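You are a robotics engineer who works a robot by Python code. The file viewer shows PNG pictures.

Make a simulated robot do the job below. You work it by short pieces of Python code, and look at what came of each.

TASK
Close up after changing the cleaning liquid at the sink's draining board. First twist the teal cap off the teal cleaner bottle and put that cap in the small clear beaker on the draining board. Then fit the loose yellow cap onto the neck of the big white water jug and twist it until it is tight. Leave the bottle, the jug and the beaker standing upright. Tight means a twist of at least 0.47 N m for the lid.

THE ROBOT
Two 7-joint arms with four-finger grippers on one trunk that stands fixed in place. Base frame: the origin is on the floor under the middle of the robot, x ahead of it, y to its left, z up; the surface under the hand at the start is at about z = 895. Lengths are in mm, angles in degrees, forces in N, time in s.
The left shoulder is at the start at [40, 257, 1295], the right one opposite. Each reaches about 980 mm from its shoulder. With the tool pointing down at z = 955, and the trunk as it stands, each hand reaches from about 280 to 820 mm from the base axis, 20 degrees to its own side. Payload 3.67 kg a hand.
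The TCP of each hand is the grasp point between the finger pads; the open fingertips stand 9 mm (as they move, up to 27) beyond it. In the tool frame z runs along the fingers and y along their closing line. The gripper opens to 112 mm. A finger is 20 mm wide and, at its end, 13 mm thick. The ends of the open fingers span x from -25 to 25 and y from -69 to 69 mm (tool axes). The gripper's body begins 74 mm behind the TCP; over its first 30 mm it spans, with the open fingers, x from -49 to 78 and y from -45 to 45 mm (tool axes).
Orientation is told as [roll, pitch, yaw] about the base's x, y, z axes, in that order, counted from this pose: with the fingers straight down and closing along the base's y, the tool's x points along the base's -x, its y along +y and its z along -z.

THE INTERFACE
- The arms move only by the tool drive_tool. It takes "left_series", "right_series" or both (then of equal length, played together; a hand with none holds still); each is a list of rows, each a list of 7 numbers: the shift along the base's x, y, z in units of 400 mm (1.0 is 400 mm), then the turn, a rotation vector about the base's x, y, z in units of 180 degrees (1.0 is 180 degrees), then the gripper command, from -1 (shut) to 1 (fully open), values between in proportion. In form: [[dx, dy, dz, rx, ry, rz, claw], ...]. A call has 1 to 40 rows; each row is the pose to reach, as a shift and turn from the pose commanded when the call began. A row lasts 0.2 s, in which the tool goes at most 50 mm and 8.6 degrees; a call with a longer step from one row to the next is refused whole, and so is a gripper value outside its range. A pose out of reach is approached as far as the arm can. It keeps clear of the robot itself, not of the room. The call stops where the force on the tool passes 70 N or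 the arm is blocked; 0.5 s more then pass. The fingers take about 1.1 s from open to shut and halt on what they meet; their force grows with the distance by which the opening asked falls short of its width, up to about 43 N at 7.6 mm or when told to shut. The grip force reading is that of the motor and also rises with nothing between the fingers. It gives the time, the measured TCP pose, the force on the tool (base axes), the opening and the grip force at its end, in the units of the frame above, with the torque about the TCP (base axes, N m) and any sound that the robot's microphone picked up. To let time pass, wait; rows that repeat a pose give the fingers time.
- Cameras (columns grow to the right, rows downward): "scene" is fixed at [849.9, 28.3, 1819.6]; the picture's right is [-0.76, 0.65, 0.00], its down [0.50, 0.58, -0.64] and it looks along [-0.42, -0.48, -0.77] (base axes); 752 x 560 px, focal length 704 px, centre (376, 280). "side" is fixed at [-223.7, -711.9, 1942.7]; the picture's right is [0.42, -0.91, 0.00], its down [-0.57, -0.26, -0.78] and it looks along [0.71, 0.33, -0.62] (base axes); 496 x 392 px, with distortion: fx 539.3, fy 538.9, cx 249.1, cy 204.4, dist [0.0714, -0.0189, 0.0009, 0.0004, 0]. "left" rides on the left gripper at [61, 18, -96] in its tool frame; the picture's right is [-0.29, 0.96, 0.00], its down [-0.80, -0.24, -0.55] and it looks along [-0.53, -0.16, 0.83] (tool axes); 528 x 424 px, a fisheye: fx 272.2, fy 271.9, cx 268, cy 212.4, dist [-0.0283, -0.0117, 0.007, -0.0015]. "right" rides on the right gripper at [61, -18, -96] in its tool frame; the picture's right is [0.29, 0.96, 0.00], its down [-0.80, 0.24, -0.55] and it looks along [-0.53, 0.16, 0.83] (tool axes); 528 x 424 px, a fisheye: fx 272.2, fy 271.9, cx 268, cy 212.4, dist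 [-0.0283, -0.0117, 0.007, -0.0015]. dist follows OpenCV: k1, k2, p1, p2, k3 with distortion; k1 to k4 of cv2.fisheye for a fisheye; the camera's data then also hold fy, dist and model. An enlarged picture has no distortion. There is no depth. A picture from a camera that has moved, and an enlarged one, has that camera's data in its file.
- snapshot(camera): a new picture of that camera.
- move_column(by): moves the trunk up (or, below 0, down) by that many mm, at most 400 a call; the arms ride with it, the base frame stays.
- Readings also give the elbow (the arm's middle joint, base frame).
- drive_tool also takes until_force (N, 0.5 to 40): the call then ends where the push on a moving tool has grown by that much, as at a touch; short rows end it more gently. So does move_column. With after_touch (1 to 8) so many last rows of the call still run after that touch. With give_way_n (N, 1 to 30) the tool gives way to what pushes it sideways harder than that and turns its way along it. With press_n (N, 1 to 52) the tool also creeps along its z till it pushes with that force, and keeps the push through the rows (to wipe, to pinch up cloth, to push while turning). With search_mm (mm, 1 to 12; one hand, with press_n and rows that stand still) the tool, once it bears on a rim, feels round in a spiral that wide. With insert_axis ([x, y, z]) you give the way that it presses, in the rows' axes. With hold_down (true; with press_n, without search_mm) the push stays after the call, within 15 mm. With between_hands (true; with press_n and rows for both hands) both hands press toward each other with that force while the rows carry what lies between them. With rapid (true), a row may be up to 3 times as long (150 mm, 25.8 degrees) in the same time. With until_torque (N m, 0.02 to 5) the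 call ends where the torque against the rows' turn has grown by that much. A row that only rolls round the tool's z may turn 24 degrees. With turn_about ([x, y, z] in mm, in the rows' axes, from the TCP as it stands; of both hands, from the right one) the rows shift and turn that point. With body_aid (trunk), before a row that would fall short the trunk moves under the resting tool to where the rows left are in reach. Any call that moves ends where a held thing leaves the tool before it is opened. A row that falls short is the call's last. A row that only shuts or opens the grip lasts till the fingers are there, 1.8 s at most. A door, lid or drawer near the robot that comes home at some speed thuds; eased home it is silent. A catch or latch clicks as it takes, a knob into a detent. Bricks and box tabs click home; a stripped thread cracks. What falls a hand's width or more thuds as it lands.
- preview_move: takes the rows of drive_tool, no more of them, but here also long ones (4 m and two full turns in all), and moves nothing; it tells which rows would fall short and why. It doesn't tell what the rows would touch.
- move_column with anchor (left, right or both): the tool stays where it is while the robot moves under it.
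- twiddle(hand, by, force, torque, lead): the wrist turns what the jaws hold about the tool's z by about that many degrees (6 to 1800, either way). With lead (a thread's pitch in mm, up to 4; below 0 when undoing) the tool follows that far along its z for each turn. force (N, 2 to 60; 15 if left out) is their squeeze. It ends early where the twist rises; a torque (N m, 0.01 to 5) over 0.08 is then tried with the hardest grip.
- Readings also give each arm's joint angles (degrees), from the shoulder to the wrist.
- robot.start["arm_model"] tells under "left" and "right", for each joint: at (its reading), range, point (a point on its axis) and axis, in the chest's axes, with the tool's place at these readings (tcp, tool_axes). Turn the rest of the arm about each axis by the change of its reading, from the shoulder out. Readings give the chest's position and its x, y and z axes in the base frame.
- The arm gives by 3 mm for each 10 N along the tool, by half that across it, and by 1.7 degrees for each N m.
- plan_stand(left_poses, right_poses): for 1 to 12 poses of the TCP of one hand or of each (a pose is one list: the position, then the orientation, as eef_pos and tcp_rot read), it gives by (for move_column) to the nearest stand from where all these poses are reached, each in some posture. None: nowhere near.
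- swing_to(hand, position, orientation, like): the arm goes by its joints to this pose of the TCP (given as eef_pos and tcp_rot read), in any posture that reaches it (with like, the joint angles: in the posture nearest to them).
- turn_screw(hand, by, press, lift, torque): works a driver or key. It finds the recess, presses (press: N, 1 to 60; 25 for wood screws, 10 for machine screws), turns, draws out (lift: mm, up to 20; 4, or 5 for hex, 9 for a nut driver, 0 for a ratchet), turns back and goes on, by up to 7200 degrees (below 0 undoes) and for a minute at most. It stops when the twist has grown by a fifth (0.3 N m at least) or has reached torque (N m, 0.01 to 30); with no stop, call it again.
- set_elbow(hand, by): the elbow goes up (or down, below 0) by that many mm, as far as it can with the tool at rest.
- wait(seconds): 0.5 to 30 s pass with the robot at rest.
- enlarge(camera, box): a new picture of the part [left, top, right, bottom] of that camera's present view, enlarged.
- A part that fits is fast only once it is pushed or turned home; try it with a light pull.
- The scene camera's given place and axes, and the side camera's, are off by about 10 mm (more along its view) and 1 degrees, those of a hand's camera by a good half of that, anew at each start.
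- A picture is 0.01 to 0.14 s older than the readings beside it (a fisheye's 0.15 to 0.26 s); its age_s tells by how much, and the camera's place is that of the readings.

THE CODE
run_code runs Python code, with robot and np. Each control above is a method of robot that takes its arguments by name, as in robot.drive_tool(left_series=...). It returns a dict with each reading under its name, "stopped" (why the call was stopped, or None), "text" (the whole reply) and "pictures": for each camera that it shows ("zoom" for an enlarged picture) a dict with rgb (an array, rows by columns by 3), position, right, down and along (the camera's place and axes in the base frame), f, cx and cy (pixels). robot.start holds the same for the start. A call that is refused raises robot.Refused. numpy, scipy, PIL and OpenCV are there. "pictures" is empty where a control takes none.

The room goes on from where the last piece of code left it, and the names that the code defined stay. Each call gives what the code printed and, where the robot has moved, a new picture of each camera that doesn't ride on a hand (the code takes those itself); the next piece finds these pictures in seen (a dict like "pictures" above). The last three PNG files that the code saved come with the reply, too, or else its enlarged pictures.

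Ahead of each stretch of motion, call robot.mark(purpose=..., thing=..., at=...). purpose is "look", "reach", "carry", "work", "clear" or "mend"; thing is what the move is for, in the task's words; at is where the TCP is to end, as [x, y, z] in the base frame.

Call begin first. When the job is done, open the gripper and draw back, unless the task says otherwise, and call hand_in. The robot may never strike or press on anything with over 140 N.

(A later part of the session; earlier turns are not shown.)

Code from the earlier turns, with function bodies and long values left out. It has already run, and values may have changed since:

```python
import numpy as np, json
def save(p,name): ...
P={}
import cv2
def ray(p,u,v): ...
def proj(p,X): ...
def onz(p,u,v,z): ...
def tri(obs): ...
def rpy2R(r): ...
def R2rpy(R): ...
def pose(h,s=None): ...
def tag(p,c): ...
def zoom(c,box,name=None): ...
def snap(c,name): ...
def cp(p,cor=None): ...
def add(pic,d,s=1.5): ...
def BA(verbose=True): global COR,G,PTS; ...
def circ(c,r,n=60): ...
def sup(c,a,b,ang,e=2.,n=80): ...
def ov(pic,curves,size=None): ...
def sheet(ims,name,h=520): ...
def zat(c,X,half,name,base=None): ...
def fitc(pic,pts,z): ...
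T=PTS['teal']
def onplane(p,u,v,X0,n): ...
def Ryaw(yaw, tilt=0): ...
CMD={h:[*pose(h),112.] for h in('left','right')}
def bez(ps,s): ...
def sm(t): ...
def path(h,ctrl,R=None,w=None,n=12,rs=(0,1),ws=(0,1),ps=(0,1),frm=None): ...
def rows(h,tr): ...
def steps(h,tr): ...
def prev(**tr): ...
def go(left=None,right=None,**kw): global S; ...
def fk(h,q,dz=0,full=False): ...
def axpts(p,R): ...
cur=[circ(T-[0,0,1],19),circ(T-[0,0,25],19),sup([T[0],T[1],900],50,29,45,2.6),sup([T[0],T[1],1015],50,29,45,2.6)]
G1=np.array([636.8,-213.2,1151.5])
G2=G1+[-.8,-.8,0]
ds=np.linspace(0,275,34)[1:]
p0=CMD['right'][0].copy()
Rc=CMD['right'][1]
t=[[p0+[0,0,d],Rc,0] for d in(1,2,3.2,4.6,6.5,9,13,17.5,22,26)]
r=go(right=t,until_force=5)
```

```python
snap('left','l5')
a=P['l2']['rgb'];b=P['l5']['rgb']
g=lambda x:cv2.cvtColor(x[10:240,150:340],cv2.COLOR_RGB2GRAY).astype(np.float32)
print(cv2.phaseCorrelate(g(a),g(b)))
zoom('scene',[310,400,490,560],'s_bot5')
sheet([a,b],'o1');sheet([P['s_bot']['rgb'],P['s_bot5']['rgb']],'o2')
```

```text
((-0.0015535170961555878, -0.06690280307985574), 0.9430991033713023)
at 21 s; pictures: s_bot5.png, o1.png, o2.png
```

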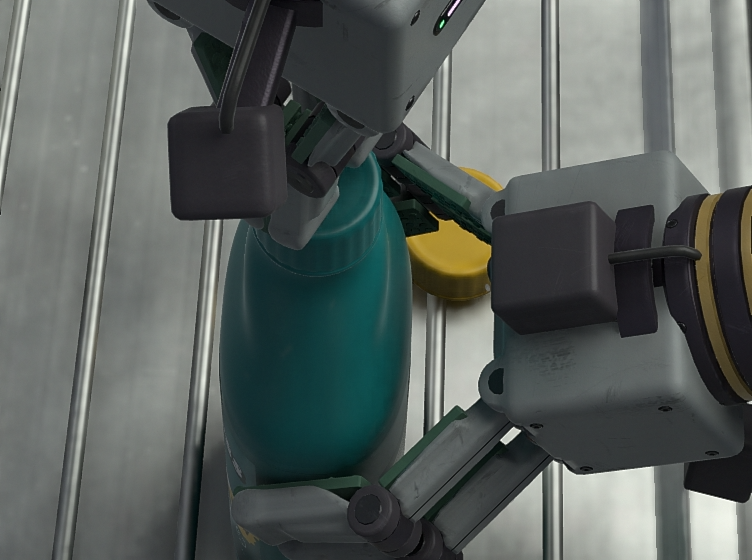

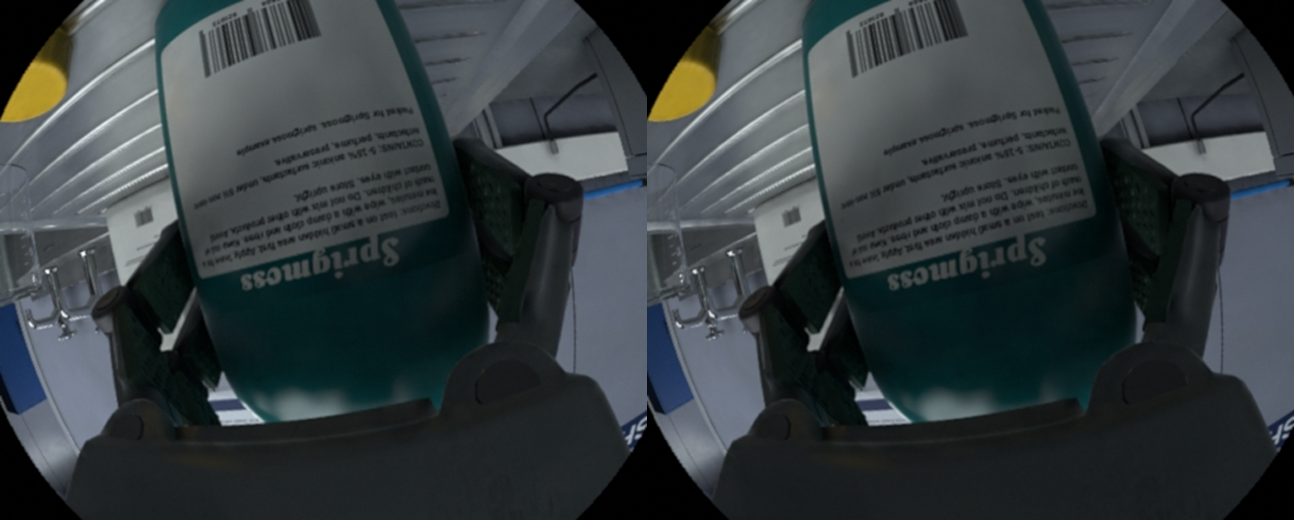

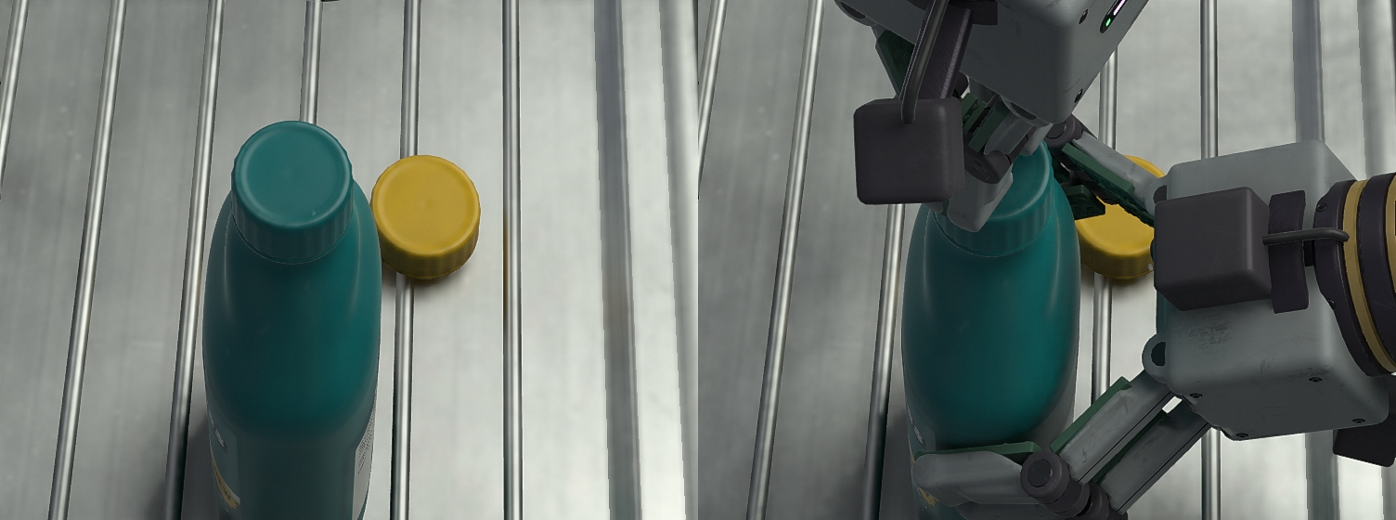

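```python
G3=np.array([636.0,-213.6,1155.0])
robot.mark(purpose='mend',thing='teal cap',at=[float(v) for v in G3])
p0=CMD['right'][0].copy();n=22
t=[]
for i in range(1,n+1):
    t.append([p0+(G3-p0)*sm((i-7)/(n-7)),Ryaw(195.2-8.4*i),54])
print(steps('right',t))
go(right=t)
snap('right','r6');zat('right',T,80,'r6z','r6');sheet([ov('r6',[]),ov('r6z',cur[:2])],'o1')
```

```text
(np.float64(2.9), np.float64(8.4))
time_s: 25.8
left_eef_pos: [634.3, -211.7, 1016.1]
left_tcp_rot: [-0.4, -61.9, -44.8]
left_wrist_force: [-0.2, -0.7, 0.0]
left_torque: [-0.1, 0.01, -0.03]
left_width: 98.9
left_gripper_force: 38.5
left_joint angles: [79.1, 12.5, -101.1, 88.7, -160.4, 34.2, -108.0]
left_elbow: [384.7, 299.3, 1222.5]
right_eef_pos: [634.9, -214.5, 1154.1]
right_tcp_rot: [0.0, 0.3, 10.4]
right_wrist_force: [0.3, -0.1, -0.2]
right_torque: [0.0, -0.04, 0.01]
right_width: 54.1
right_gripper_force: 0.0
right_joint angles: [-55.0, 146.0, 51.1, 85.5, 120.4, -76.9, 27.6]
right_elbow: [300.1, -430.2, 1452.7]
right joints allow a turn about the tool's z of: [140.0, -200.0]
trunk travel left (down, up): [-415.0, 98.0]
chest position: [7.1, -0.5, 1294.4]
chest axes: [[1.0, 0.0, -0.0056], [0.0, 1.0, 0.0013], [0.0056, -0.0013, 1.0]]
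at 26 s; pictures: scene, side, r6.png, o1.png
```

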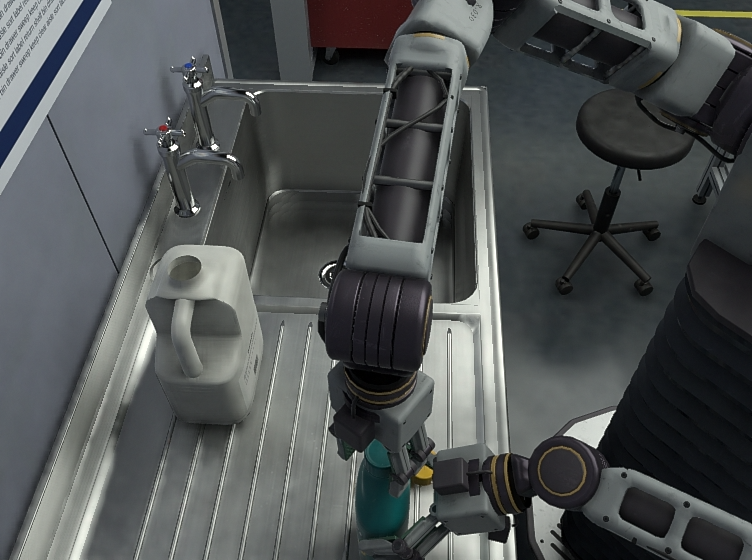

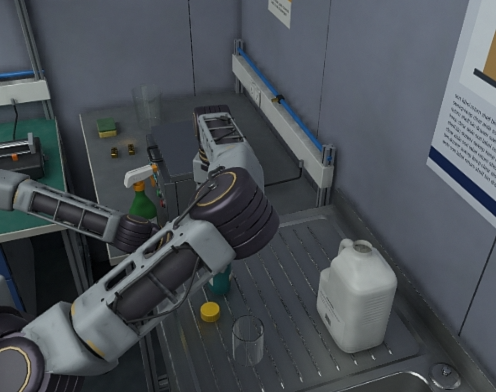

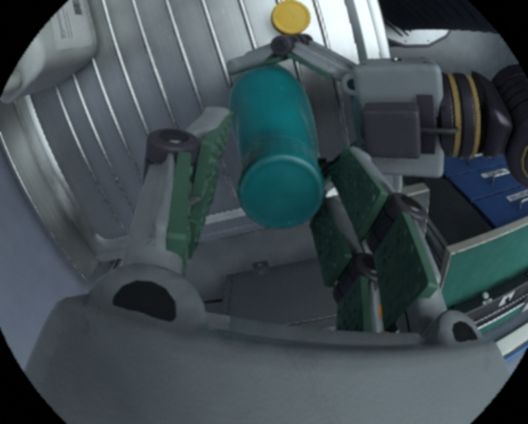

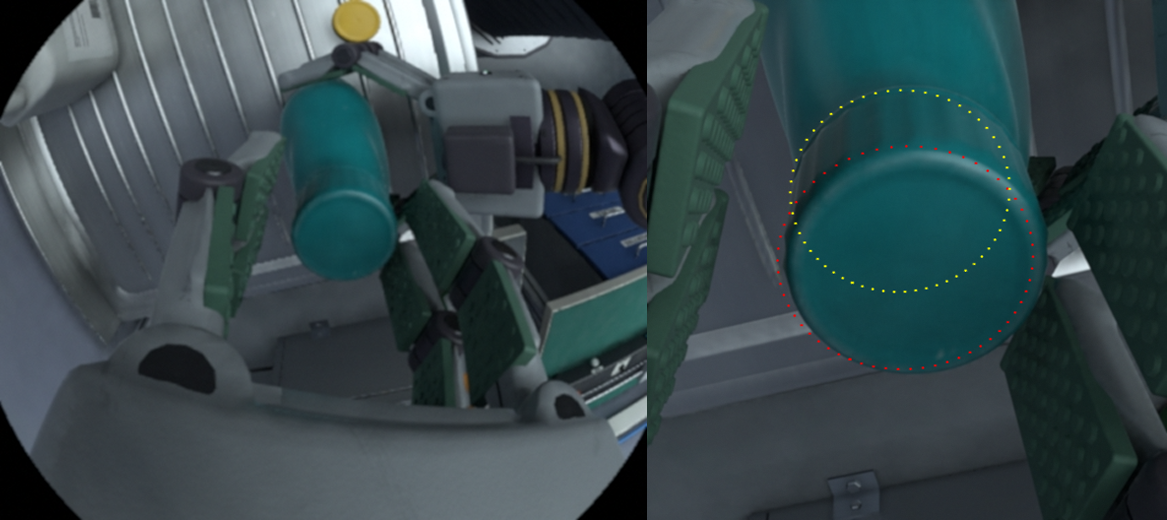

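```python
k=528/520
print(fitc('r6z',[((u-647)*k,v*k) for u,v in[(785,265),(1048,255),(915,374),(820,340),(1005,340),(915,147)]],1147))
G4=G3+[0.3,2.0,0.8]
robot.mark(purpose='work',thing='teal cap',at=[float(v) for v in G4+[0,0,6]])
go(right=[[G4,CMD['right'][1],44],[G4,CMD['right'][1],33]])
S=robot.twiddle(hand='right',by=-720,force=30,lead=-4)
print(S['text'])
snap('right','r7');zat('scene',T,45,'s7z');sheet([ov('r7',[]),ov('s7z',cur[:2])],'o1')
```

```text
(array([ 634.5, -211.5,   18.9]), array([ 0.1,  0.2,  0. ,  0. , -0.1, -0.1]))
time_s: 26.9
left_eef_pos: [634.4, -211.4, 1016.2]
left_tcp_rot: [-0.7, -61.9, -44.5]
left_wrist_force: [0.5, -0.8, 0.4]
left_torque: [-0.17, -0.01, -0.02]
left_width: 98.9
left_gripper_force: 38.7
left_joint angles: [79.1, 12.5, -101.0, 88.7, -160.4, 34.1, -108.0]
left_elbow: [383.5, 303.7, 1221.1]
right_eef_pos: [636.8, -211.8, 1154.1]
right_tcp_rot: [0.0, 0.3, 10.4]
right_wrist_force: [-0.9, -1.2, -0.5]
right_torque: [-0.07, 0.0, -0.06]
right_width: 37.3
right_gripper_force: 21.0
right_joint angles: [-55.1, 146.5, 51.2, 85.0, 120.7, -77.2, 27.6]
right_elbow: [301.7, -429.9, 1456.3]
right joints allow a turn about the tool's z of: [140.0, -200.0]
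trunk travel left (down, up): [-415.0, 98.0]
chest position: [6.9, -0.6, 1294.3]
chest axes: [[1.0, -0.0001, -0.0055], [0.0001, 1.0, 0.0014], [0.0054, -0.0014, 1.0]]
time_s: 33.0
left_eef_pos: [634.1, -211.3, 1016.2]
left_tcp_rot: [-0.5, -61.8, -44.7]
left_wrist_force: [-0.4, 0.8, 0.0]
left_mean force: [-0.18, 0.71, -0.26]
left_torque: [-0.02, -0.06, -0.04]
left_width: 98.9
left_gripper_force: 38.5
left_joint angles: [79.1, 12.5, -101.1, 88.7, -160.4, 34.2, -108.0]
left_elbow: [383.1, 304.8, 1223.2]
right_eef_pos: [635.6, -211.1, 1156.2]
right_tcp_rot: [0.4, 0.7, 18.8]
right_wrist_force: [0.1, 1.0, 0.3]
right_mean force: [-0.05, -0.73, -0.41]
right_torque: [-0.01, -0.01, -0.01]
right_width: 55.5
right_gripper_force: 0.1
right_joint angles: [-55.6, 146.1, 52.1, 84.7, 120.5, -77.9, 19.1]
right_elbow: [302.0, -429.3, 1451.4]
trunk travel left (down, up): [-416.0, 98.0]
chest position: [7.0, -0.2, 1294.3]
chest axes: [[1.0, 0.0001, -0.0055], [-0.0001, 1.0, 0.0011], [0.0055, -0.0011, 1.0]]
fingers rolled: -7.0
strokes: 2
stopped: it turns too hard, or the strokes slip, at about 1.40 N m
at 33 s; pictures: scene, side, r7.png, o1.png
```

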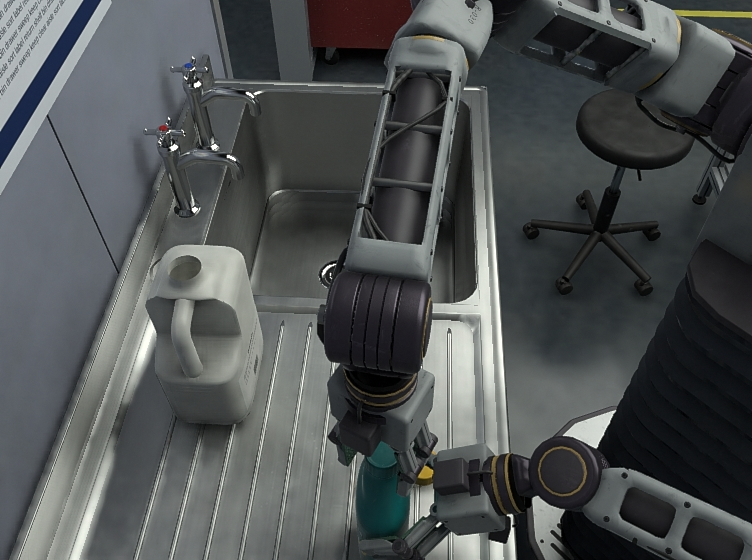

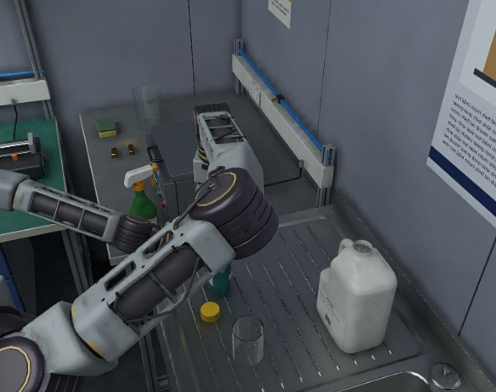

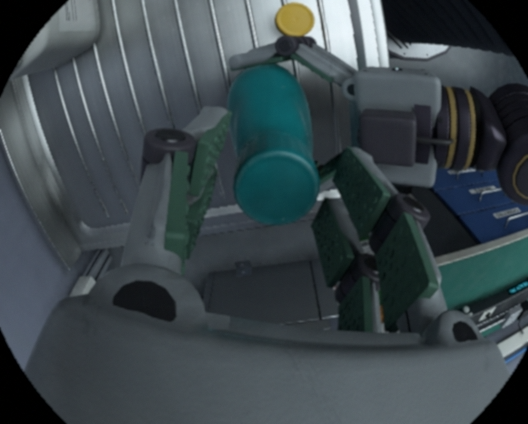

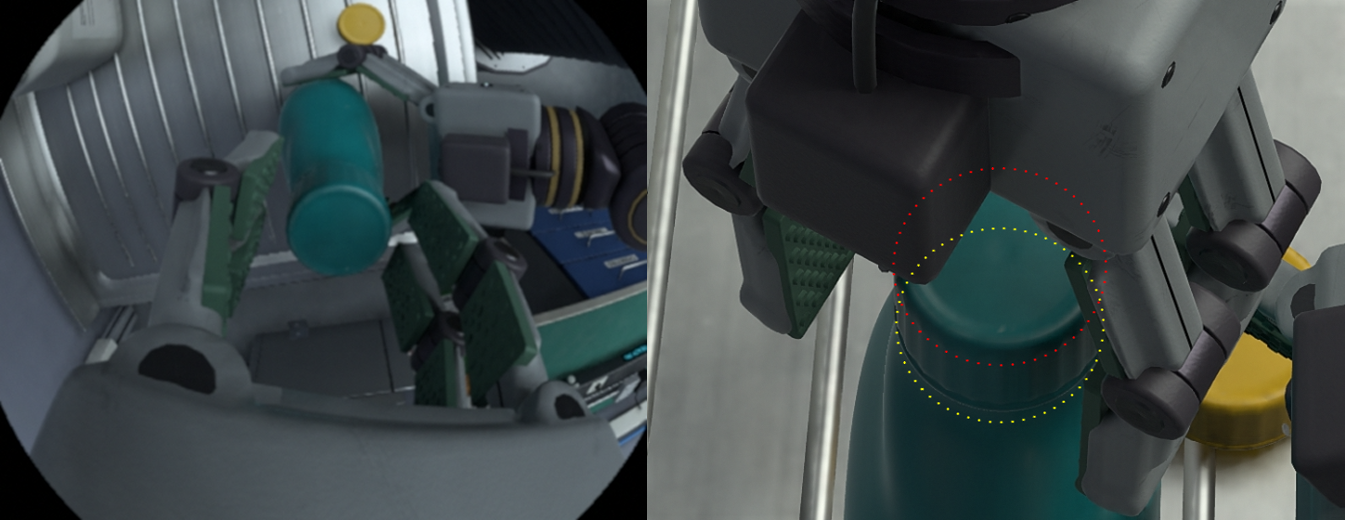

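```python
CMD['right']=[*pose('right'),55.5]
snap('left','l7');print(cv2.phaseCorrelate(g(P['l2']['rgb']),g(P['l7']['rgb'])))
zat('right',T,60,'r7z','r7')
def enh(im):
    x=im[...,1].astype(np.float32);lo,hi=np.percentile(x[130:400,130:400],[1,99.7]);x=np.clip((x-lo)/(hi-lo),0,1)**.8*255
    return np.repeat(x.astype(np.uint8)[...,None],3,2)
sheet([enh(P[n]['rgb']) for n in['r2z','r4z','r6z','r7z']],'o1',528)
sheet([P[n]['rgb'][100:480,180:560] for n in['s4z','s5z','s7z']],'o2',600)
zat('side',T,35,'d7z');save(P['d7z'],'o3.png')
```

```text
((-0.12394515266619521, -0.12136279165154917), 0.9492197598020236)
at 33 s; pictures: l7.png, o2.png, o3.png
```

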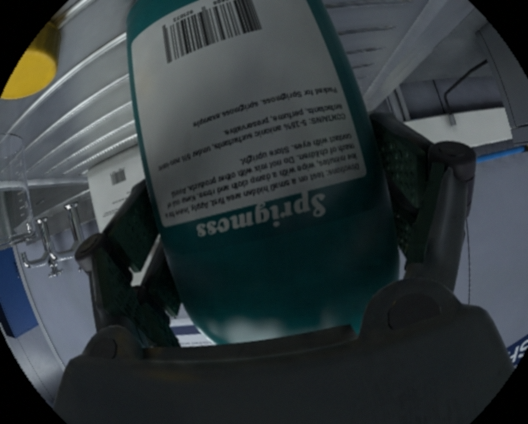

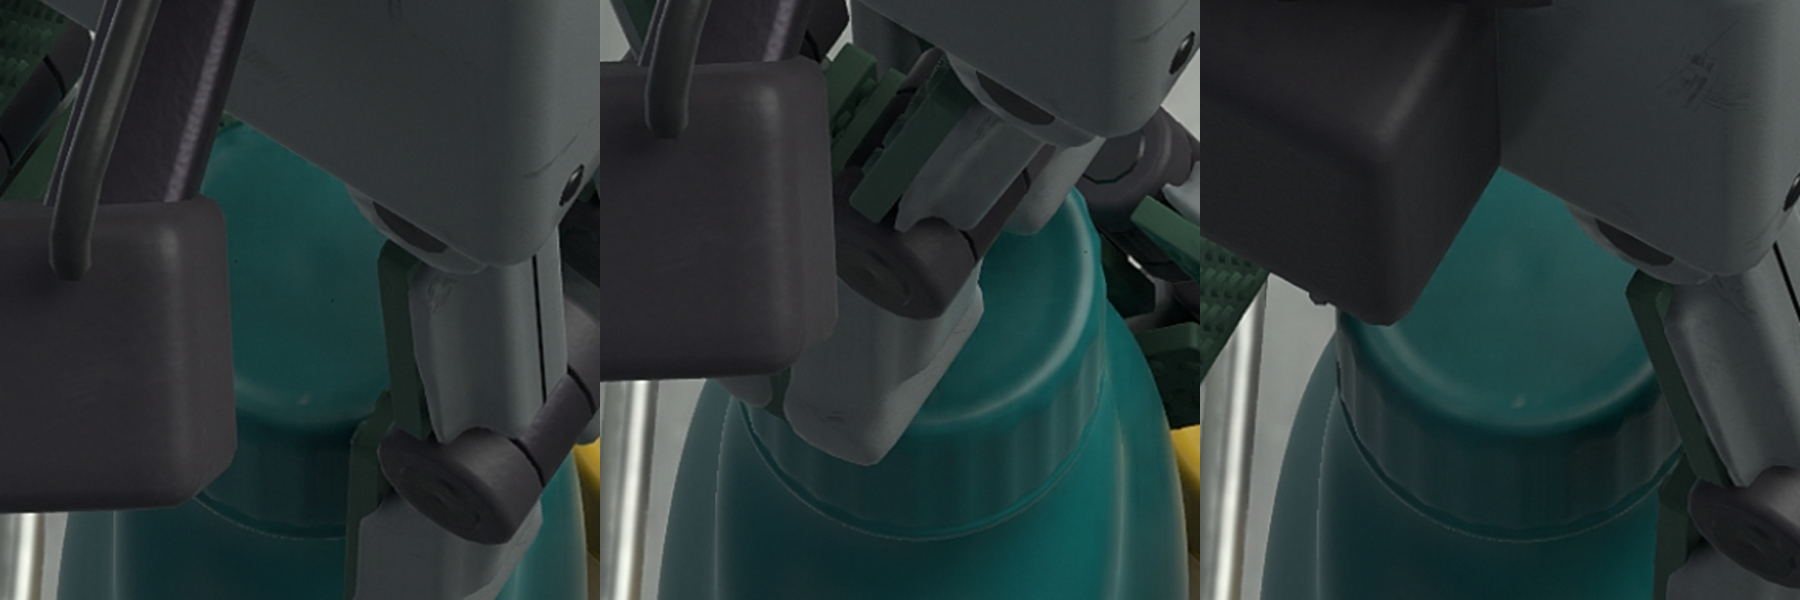

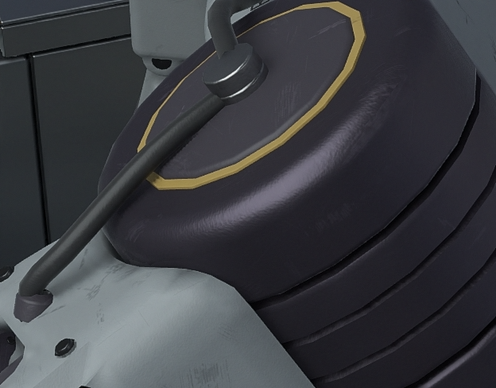

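View /workdir/runs/start0/o1.png

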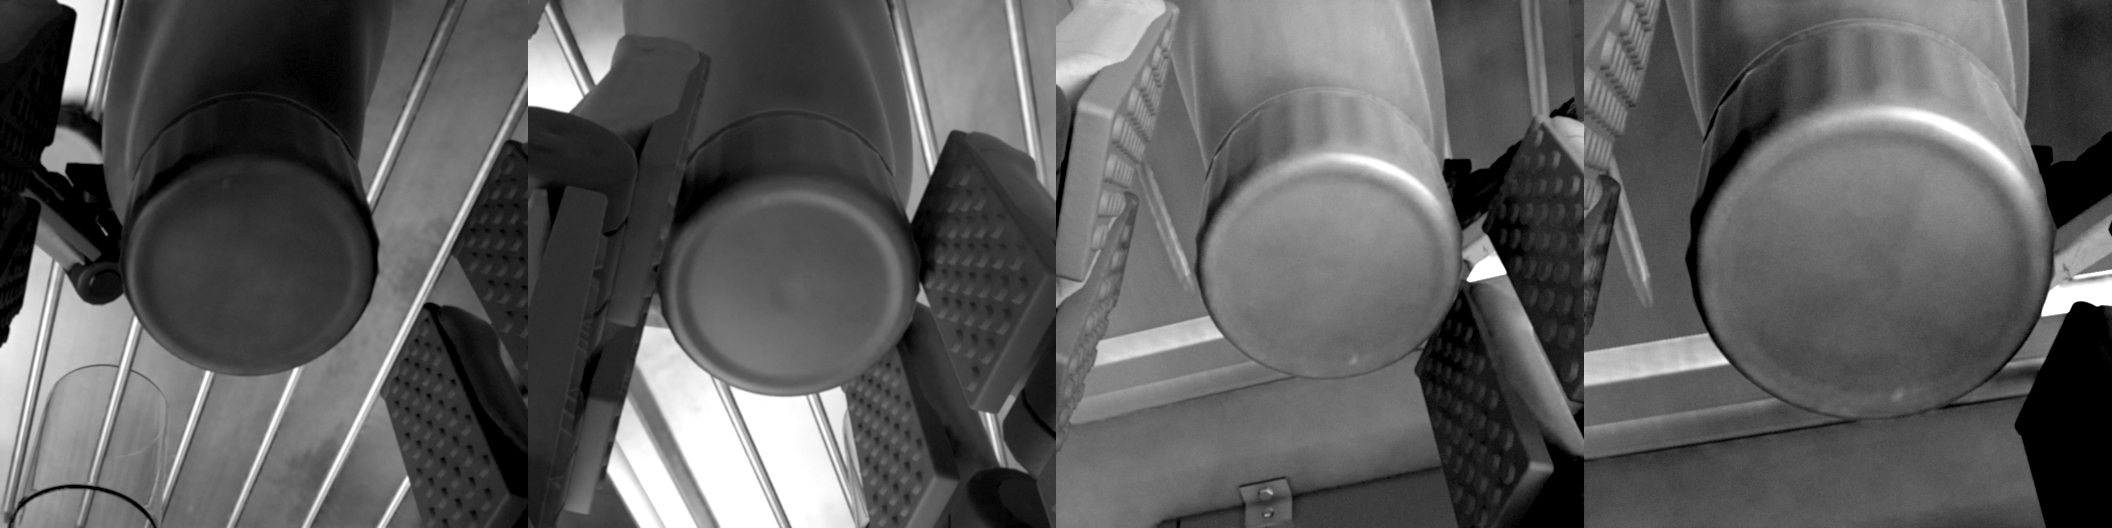

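```python
def intool(pic,u,v,y):
    q=cp(pic);X=onplane(q,u,v,q['tp']+q['tR'][:,1]*y,q['tR'][:,1]);return (q['tR'].T@(X-q['tp'])).round(1),X.round(1)
def intoolx(pic,u,v,x):
    q=cp(pic);X=onplane(q,u,v,q['tp']+q['tR'][:,0]*x,q['tR'][:,0]);return (q['tR'].T@(X-q['tp'])).round(1),X.round(1)
print(intool('r4z',431,131,19.1),intoolx('r4z',431,131,25),intoolx('r4z',183,57,25))
def pads(q,w,zt=27):
    out=[]
    for s in(-1,1):
        for x0,x1 in((5,25),(-25,-5)):
            c=[[x,s*w/2,zt] for x in np.linspace(x0,x1,10)]+[[x,s*w/2,z] for x in(x0,x1) for z in np.linspace(zt-36,zt,18)]
            out+=list(np.array(c)@q['tR'].T+q['tp'])
    return np.array(out)
C=np.array([634.7,-211.7,1148])
cc=[circ(C,19),circ(C-[0,0,24],19)]
sheet([ov(n,cc+[pads(P['r4z'],38.2)]) for n in['r4z','s4z']],'o1',800)
sheet([ov(n,cc+[pads(P['r7z'],55.5,25.5)]) for n in['r7z','s7z']],'o2',800)
```

```text
(array([25.2, 19.1, 27. ]), array([ 665.2, -225.5, 1129.6])) (array([25. , 19.4, 28. ]), array([ 665. , -225.8, 1128.7])) (array([ 25. , -20. ,  27.5]), array([ 654.6, -187.8, 1129. ]))
at 33 s; pictures: o1.png, o2.png
```

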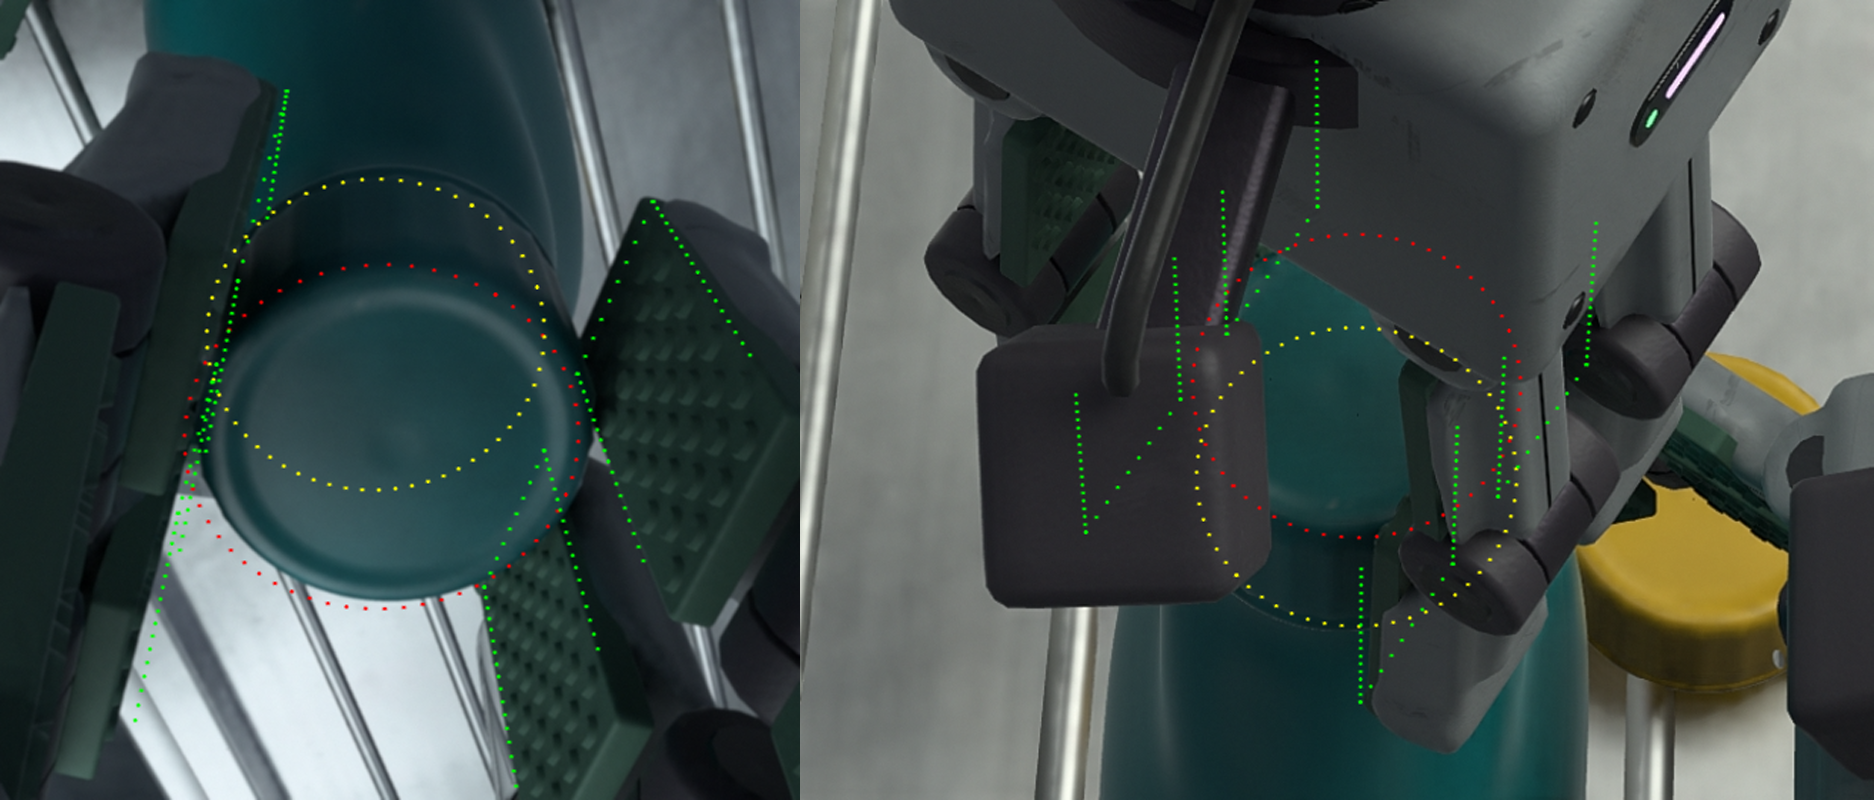

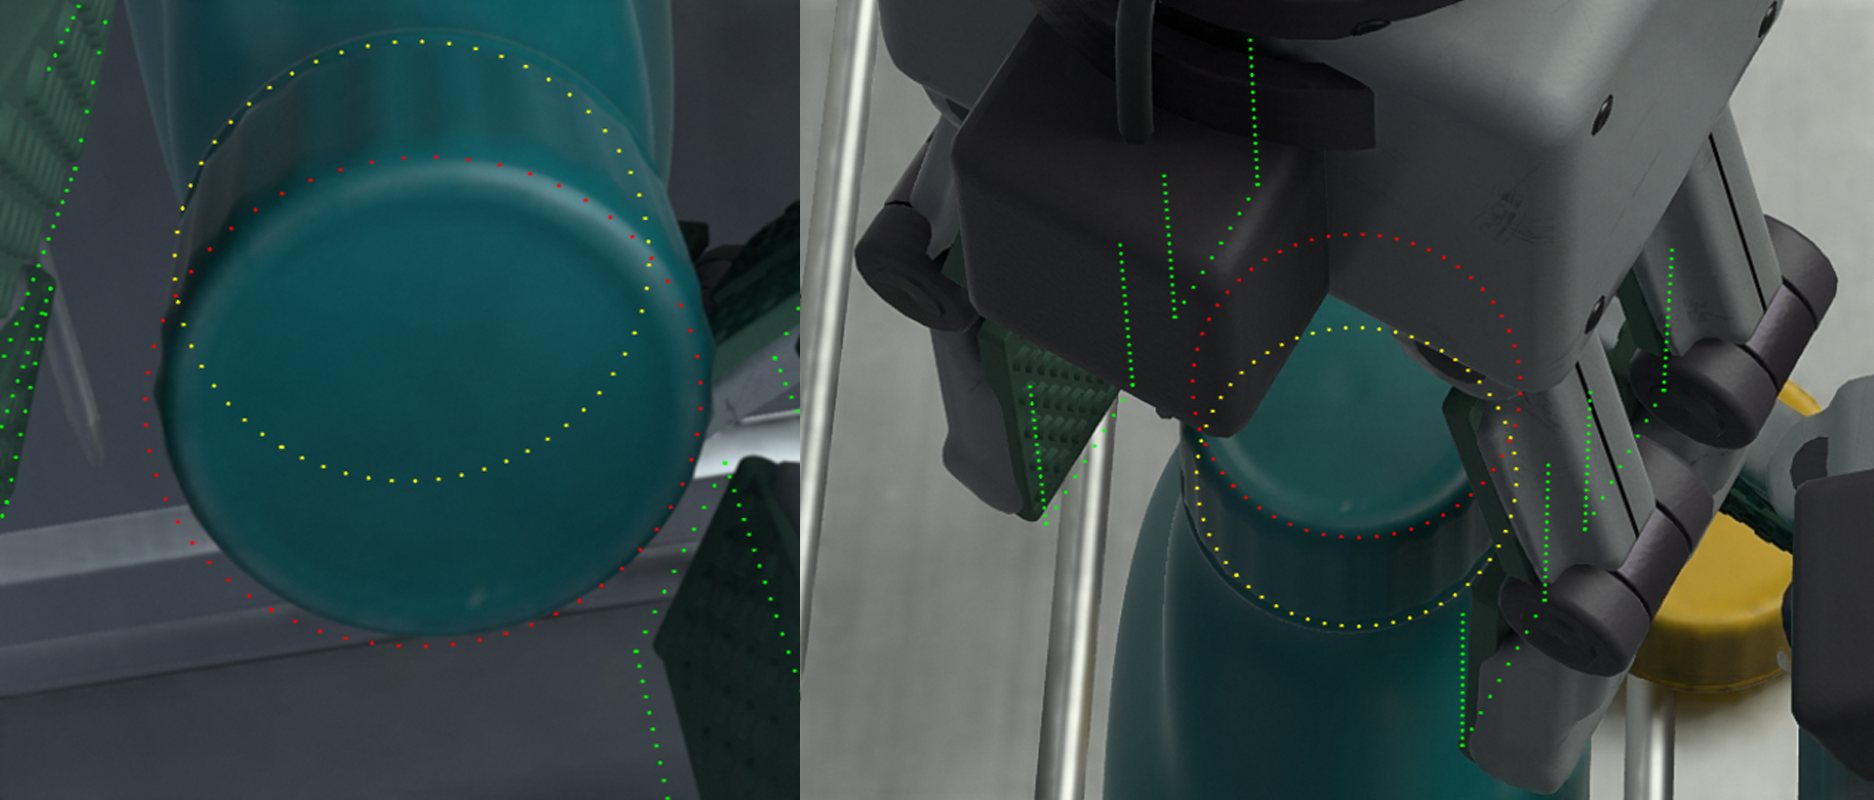

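```python
G5=np.array([635.0,-212.0,1156.5])
robot.mark(purpose='work',thing='teal cap',at=[float(v) for v in G5+[0,0,2]])
go(right=[[G5,Ryaw(18.8),44],[G5,Ryaw(18.8),32],[G5,Ryaw(18.8),32]])
t=[[G5+[0,0,4*d/360],Ryaw(18.8+d),32] for d in(2,5,8,12,16,20,25,30)]
r=go(right=t,until_torque=0.6)
snap('right','r8');zat('right',T,60,'r8z','r8');zat('scene',T,45,'s8z');sheet([ov('r8z',cc),ov('s8z',cc)],'o1')
```

```text
time_s: 34.5
left_eef_pos: [634.2, -211.8, 1016.3]
left_tcp_rot: [-0.1, -61.6, -45.0]
left_wrist_force: [-0.2, -0.1, -0.1]
left_mean force: [-0.05, -0.14, 0.2]
left_torque: [0.1, 0.05, 0.02]
left_width: 98.9
left_gripper_force: 38.4
left_joint angles: [79.3, 12.3, -101.2, 88.7, -160.0, 34.4, -108.2]
left_elbow: [383.2, 303.2, 1225.7]
right_eef_pos: [634.6, -213.9, 1155.9]
right_tcp_rot: [0.1, -0.1, 18.7]
right_wrist_force: [-0.2, 1.0, 0.6]
right_mean force: [0.17, 0.65, -0.03]
right_torque: [-0.03, -0.02, -0.02]
right_width: 37.9
right_gripper_force: 25.7
right_joint angles: [-55.1, 145.6, 51.8, 85.8, 119.8, -77.0, 19.6]
right_elbow: [301.2, -432.6, 1452.3]
right joints allow a turn about the tool's z of: [150.0, -190.0]
trunk travel left (down, up): [-416.0, 98.0]
chest position: [7.1, -0.3, 1294.3]
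chest axes: [[1.0, 0.0, -0.0056], [0.0, 1.0, 0.0011], [0.0056, -0.0011, 1.0]]
time_s: 35.5
left_eef_pos: [634.1, -211.8, 1016.2]
left_tcp_rot: [-0.4, -61.7, -43.7]
left_wrist_force: [-0.5, 0.1, 0.9]
left_torque: [-0.03, -0.09, 0.02]
left_width: 98.9
left_gripper_force: 38.1
left_joint angles: [78.9, 12.2, -100.8, 88.8, -160.7, 35.5, -107.5]
left_elbow: [381.5, 300.0, 1223.7]
right_eef_pos: [634.9, -213.4, 1155.8]
right_tcp_rot: [0.0, 0.0, 21.2]
right_wrist_force: [-0.5, 0.6, 0.1]
right_torque: [-0.06, 0.0, -0.03]
right_width: 37.9
right_gripper_force: 25.3
right_joint angles: [-55.3, 145.7, 52.0, 85.6, 119.7, -77.3, 17.3]
right_elbow: [302.6, -435.0, 1454.2]
right joints allow a turn about the tool's z of: [150.0, -190.0]
trunk travel left (down, up): [-416.0, 98.0]
chest position: [7.1, -0.3, 1294.3]
chest axes: [[1.0, 0.0, -0.0056], [0.0, 1.0, 0.0011], [0.0056, -0.0011, 1.0]]
stopped in row 3 (right hand): the torque grew by the amount asked; the commanded pose is now the measured one
at 36 s; pictures: scene, side, r8.png, o1.png
```

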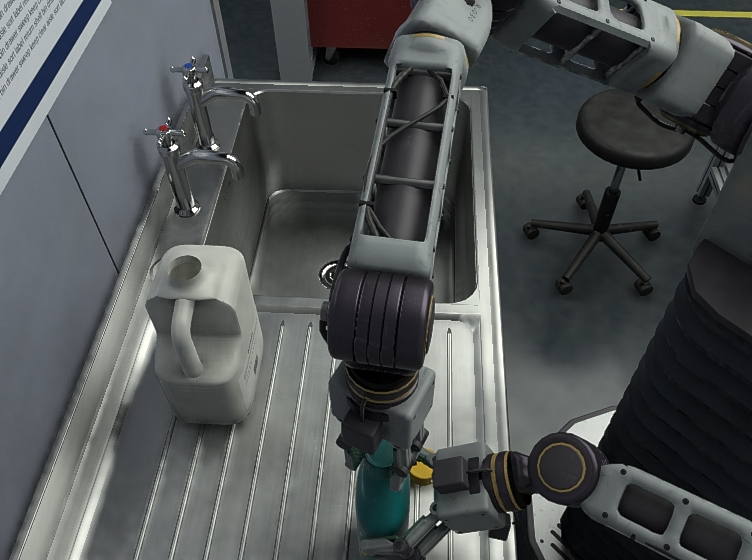

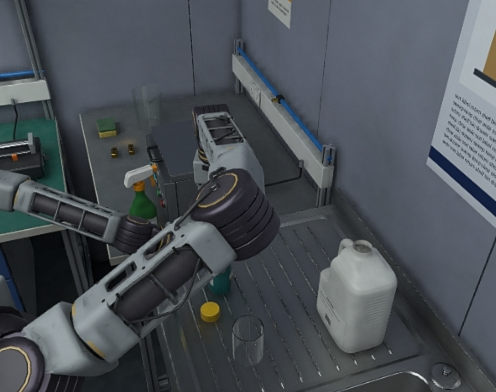

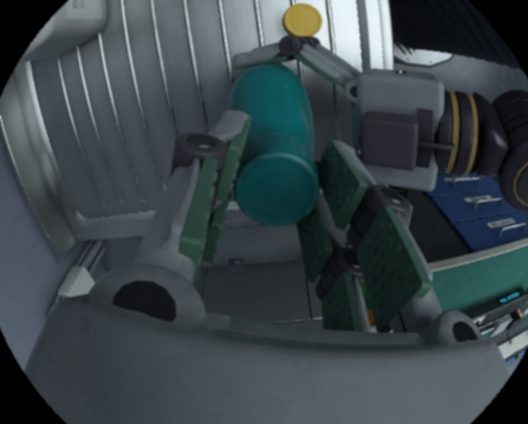

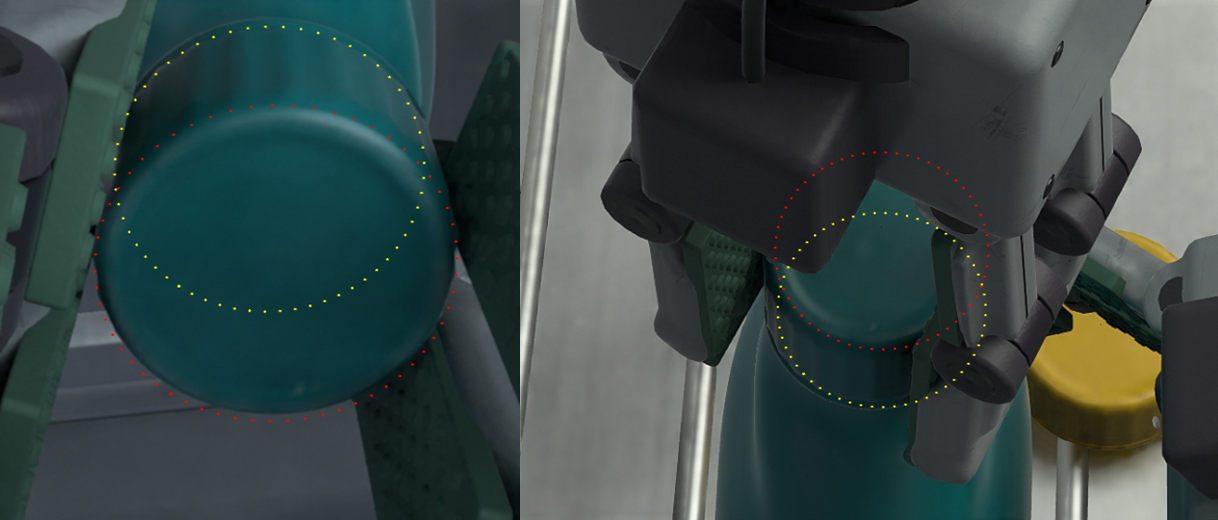

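```python
p0,Rc,_=CMD['right'];p0=p0.copy()
r=go(right=[[p0+[0,0,d],Rc,32] for d in(1.2,2.5,2.5,2.5)])
snap('right','r9');zat('right',T,60,'r9z','r9');zat('scene',T,45,'s9z');sheet([ov('r9z',cc),ov('s9z',cc)],'o1')
```

```text
time_s: 36.6
left_eef_pos: [633.9, -211.8, 1016.2]
left_tcp_rot: [-0.3, -61.8, -43.8]
left_wrist_force: [0.5, 0.8, 0.0]
left_mean force: [-0.41, -0.43, 0.26]
left_torque: [-0.05, -0.1, -0.01]
left_width: 98.9
left_gripper_force: 38.5
left_joint angles: [78.8, 12.2, -100.8, 88.8, -160.9, 35.6, -107.4]
left_elbow: [381.5, 300.0, 1223.7]
right_eef_pos: [635.3, -213.1, 1158.3]
right_tcp_rot: [0.1, 0.0, 21.1]
right_wrist_force: [-0.5, -0.8, -0.8]
right_mean force: [0.03, 0.29, -0.9]
right_torque: [0.01, -0.01, 0.01]
right_width: 37.9
right_gripper_force: 25.4
right_joint angles: [-55.2, 145.7, 52.2, 85.5, 119.9, -77.6, 17.2]
right_elbow: [302.3, -432.6, 1450.4]
right joints allow a turn about the tool's z of: [150.0, -190.0]
trunk travel left (down, up): [-416.0, 98.0]
chest position: [6.8, -0.4, 1294.4]
chest axes: [[1.0, 0.0, -0.0053], [0.0, 1.0, 0.0012], [0.0053, -0.0012, 1.0]]
at 37 s; pictures: scene, side, r9.png, o1.png
```

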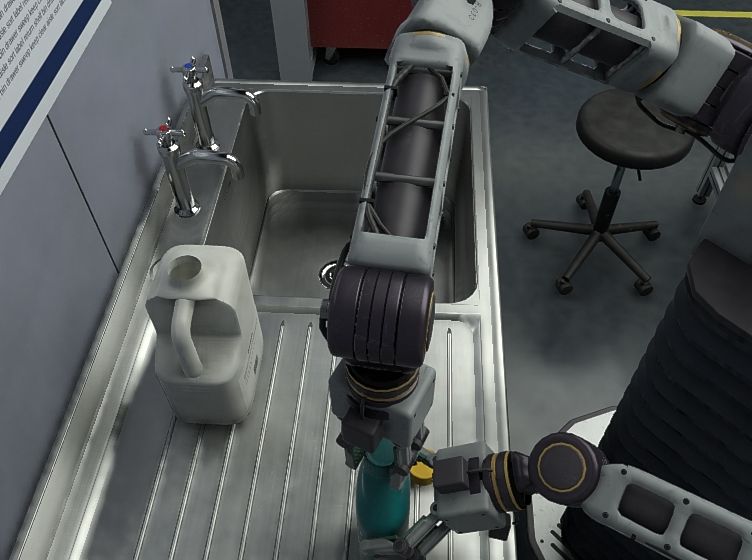

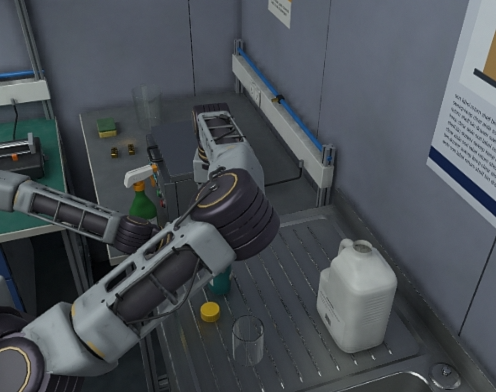

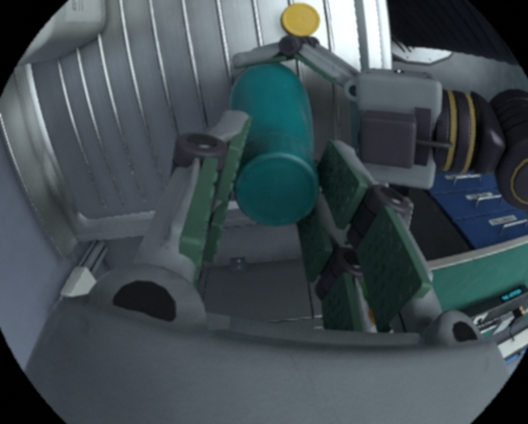

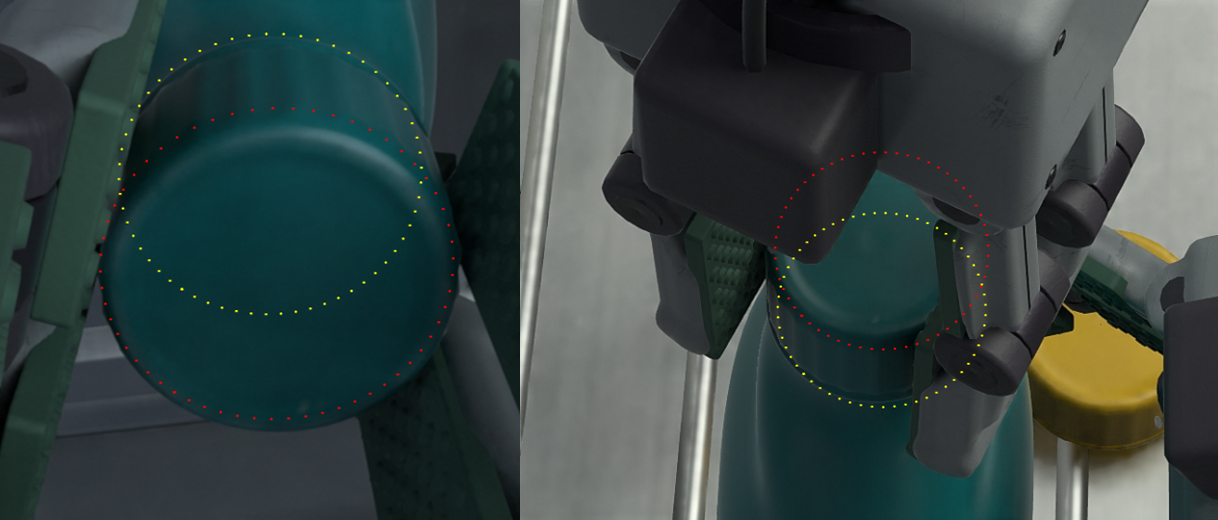

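```python
p0,Rc,_=CMD['right'];p0=p0.copy()
robot.mark(purpose='work',thing='teal cap',at=[float(v) for v in p0+[0,0,28]])
r=go(right=[[p0+[0,0,d],Rc,32] for d in(2,5,8,10)],until_force=5)
snap('right','r10');zat('scene',T,45,'s10z');sheet([P['r9']['rgb'][100:290,180:380],P['r10']['rgb'][100:290,180:380],ov('s10z',cc)],'o1')
```

```text
time_s: 37.9
left_eef_pos: [633.9, -211.8, 1016.2]
left_tcp_rot: [-0.3, -61.7, -43.8]
left_wrist_force: [-0.5, 0.0, 0.3]
left_torque: [-0.05, -0.14, -0.04]
left_width: 98.9
left_gripper_force: 38.4
left_joint angles: [78.8, 12.2, -100.8, 88.8, -160.9, 35.6, -107.4]
left_elbow: [381.5, 300.0, 1223.7]
right_eef_pos: [634.6, -213.0, 1168.9]
right_tcp_rot: [0.1, 0.0, 21.1]
right_wrist_force: [0.0, 1.4, -0.1]
right_torque: [0.0, -0.02, 0.01]
right_width: 37.9
right_gripper_force: 25.2
right_joint angles: [-54.5, 145.7, 52.4, 85.2, 120.4, -78.4, 17.0]
right_elbow: [299.1, -433.1, 1452.6]
right joints allow a turn about the tool's z of: [150.0, -190.0]
trunk travel left (down, up): [-416.0, 98.0]
chest position: [6.9, -0.4, 1294.3]
chest axes: [[1.0, 0.0, -0.0054], [0.0, 1.0, 0.0012], [0.0054, -0.0012, 1.0]]
at 38 s; pictures: scene, side, r10.png, o1.png
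```

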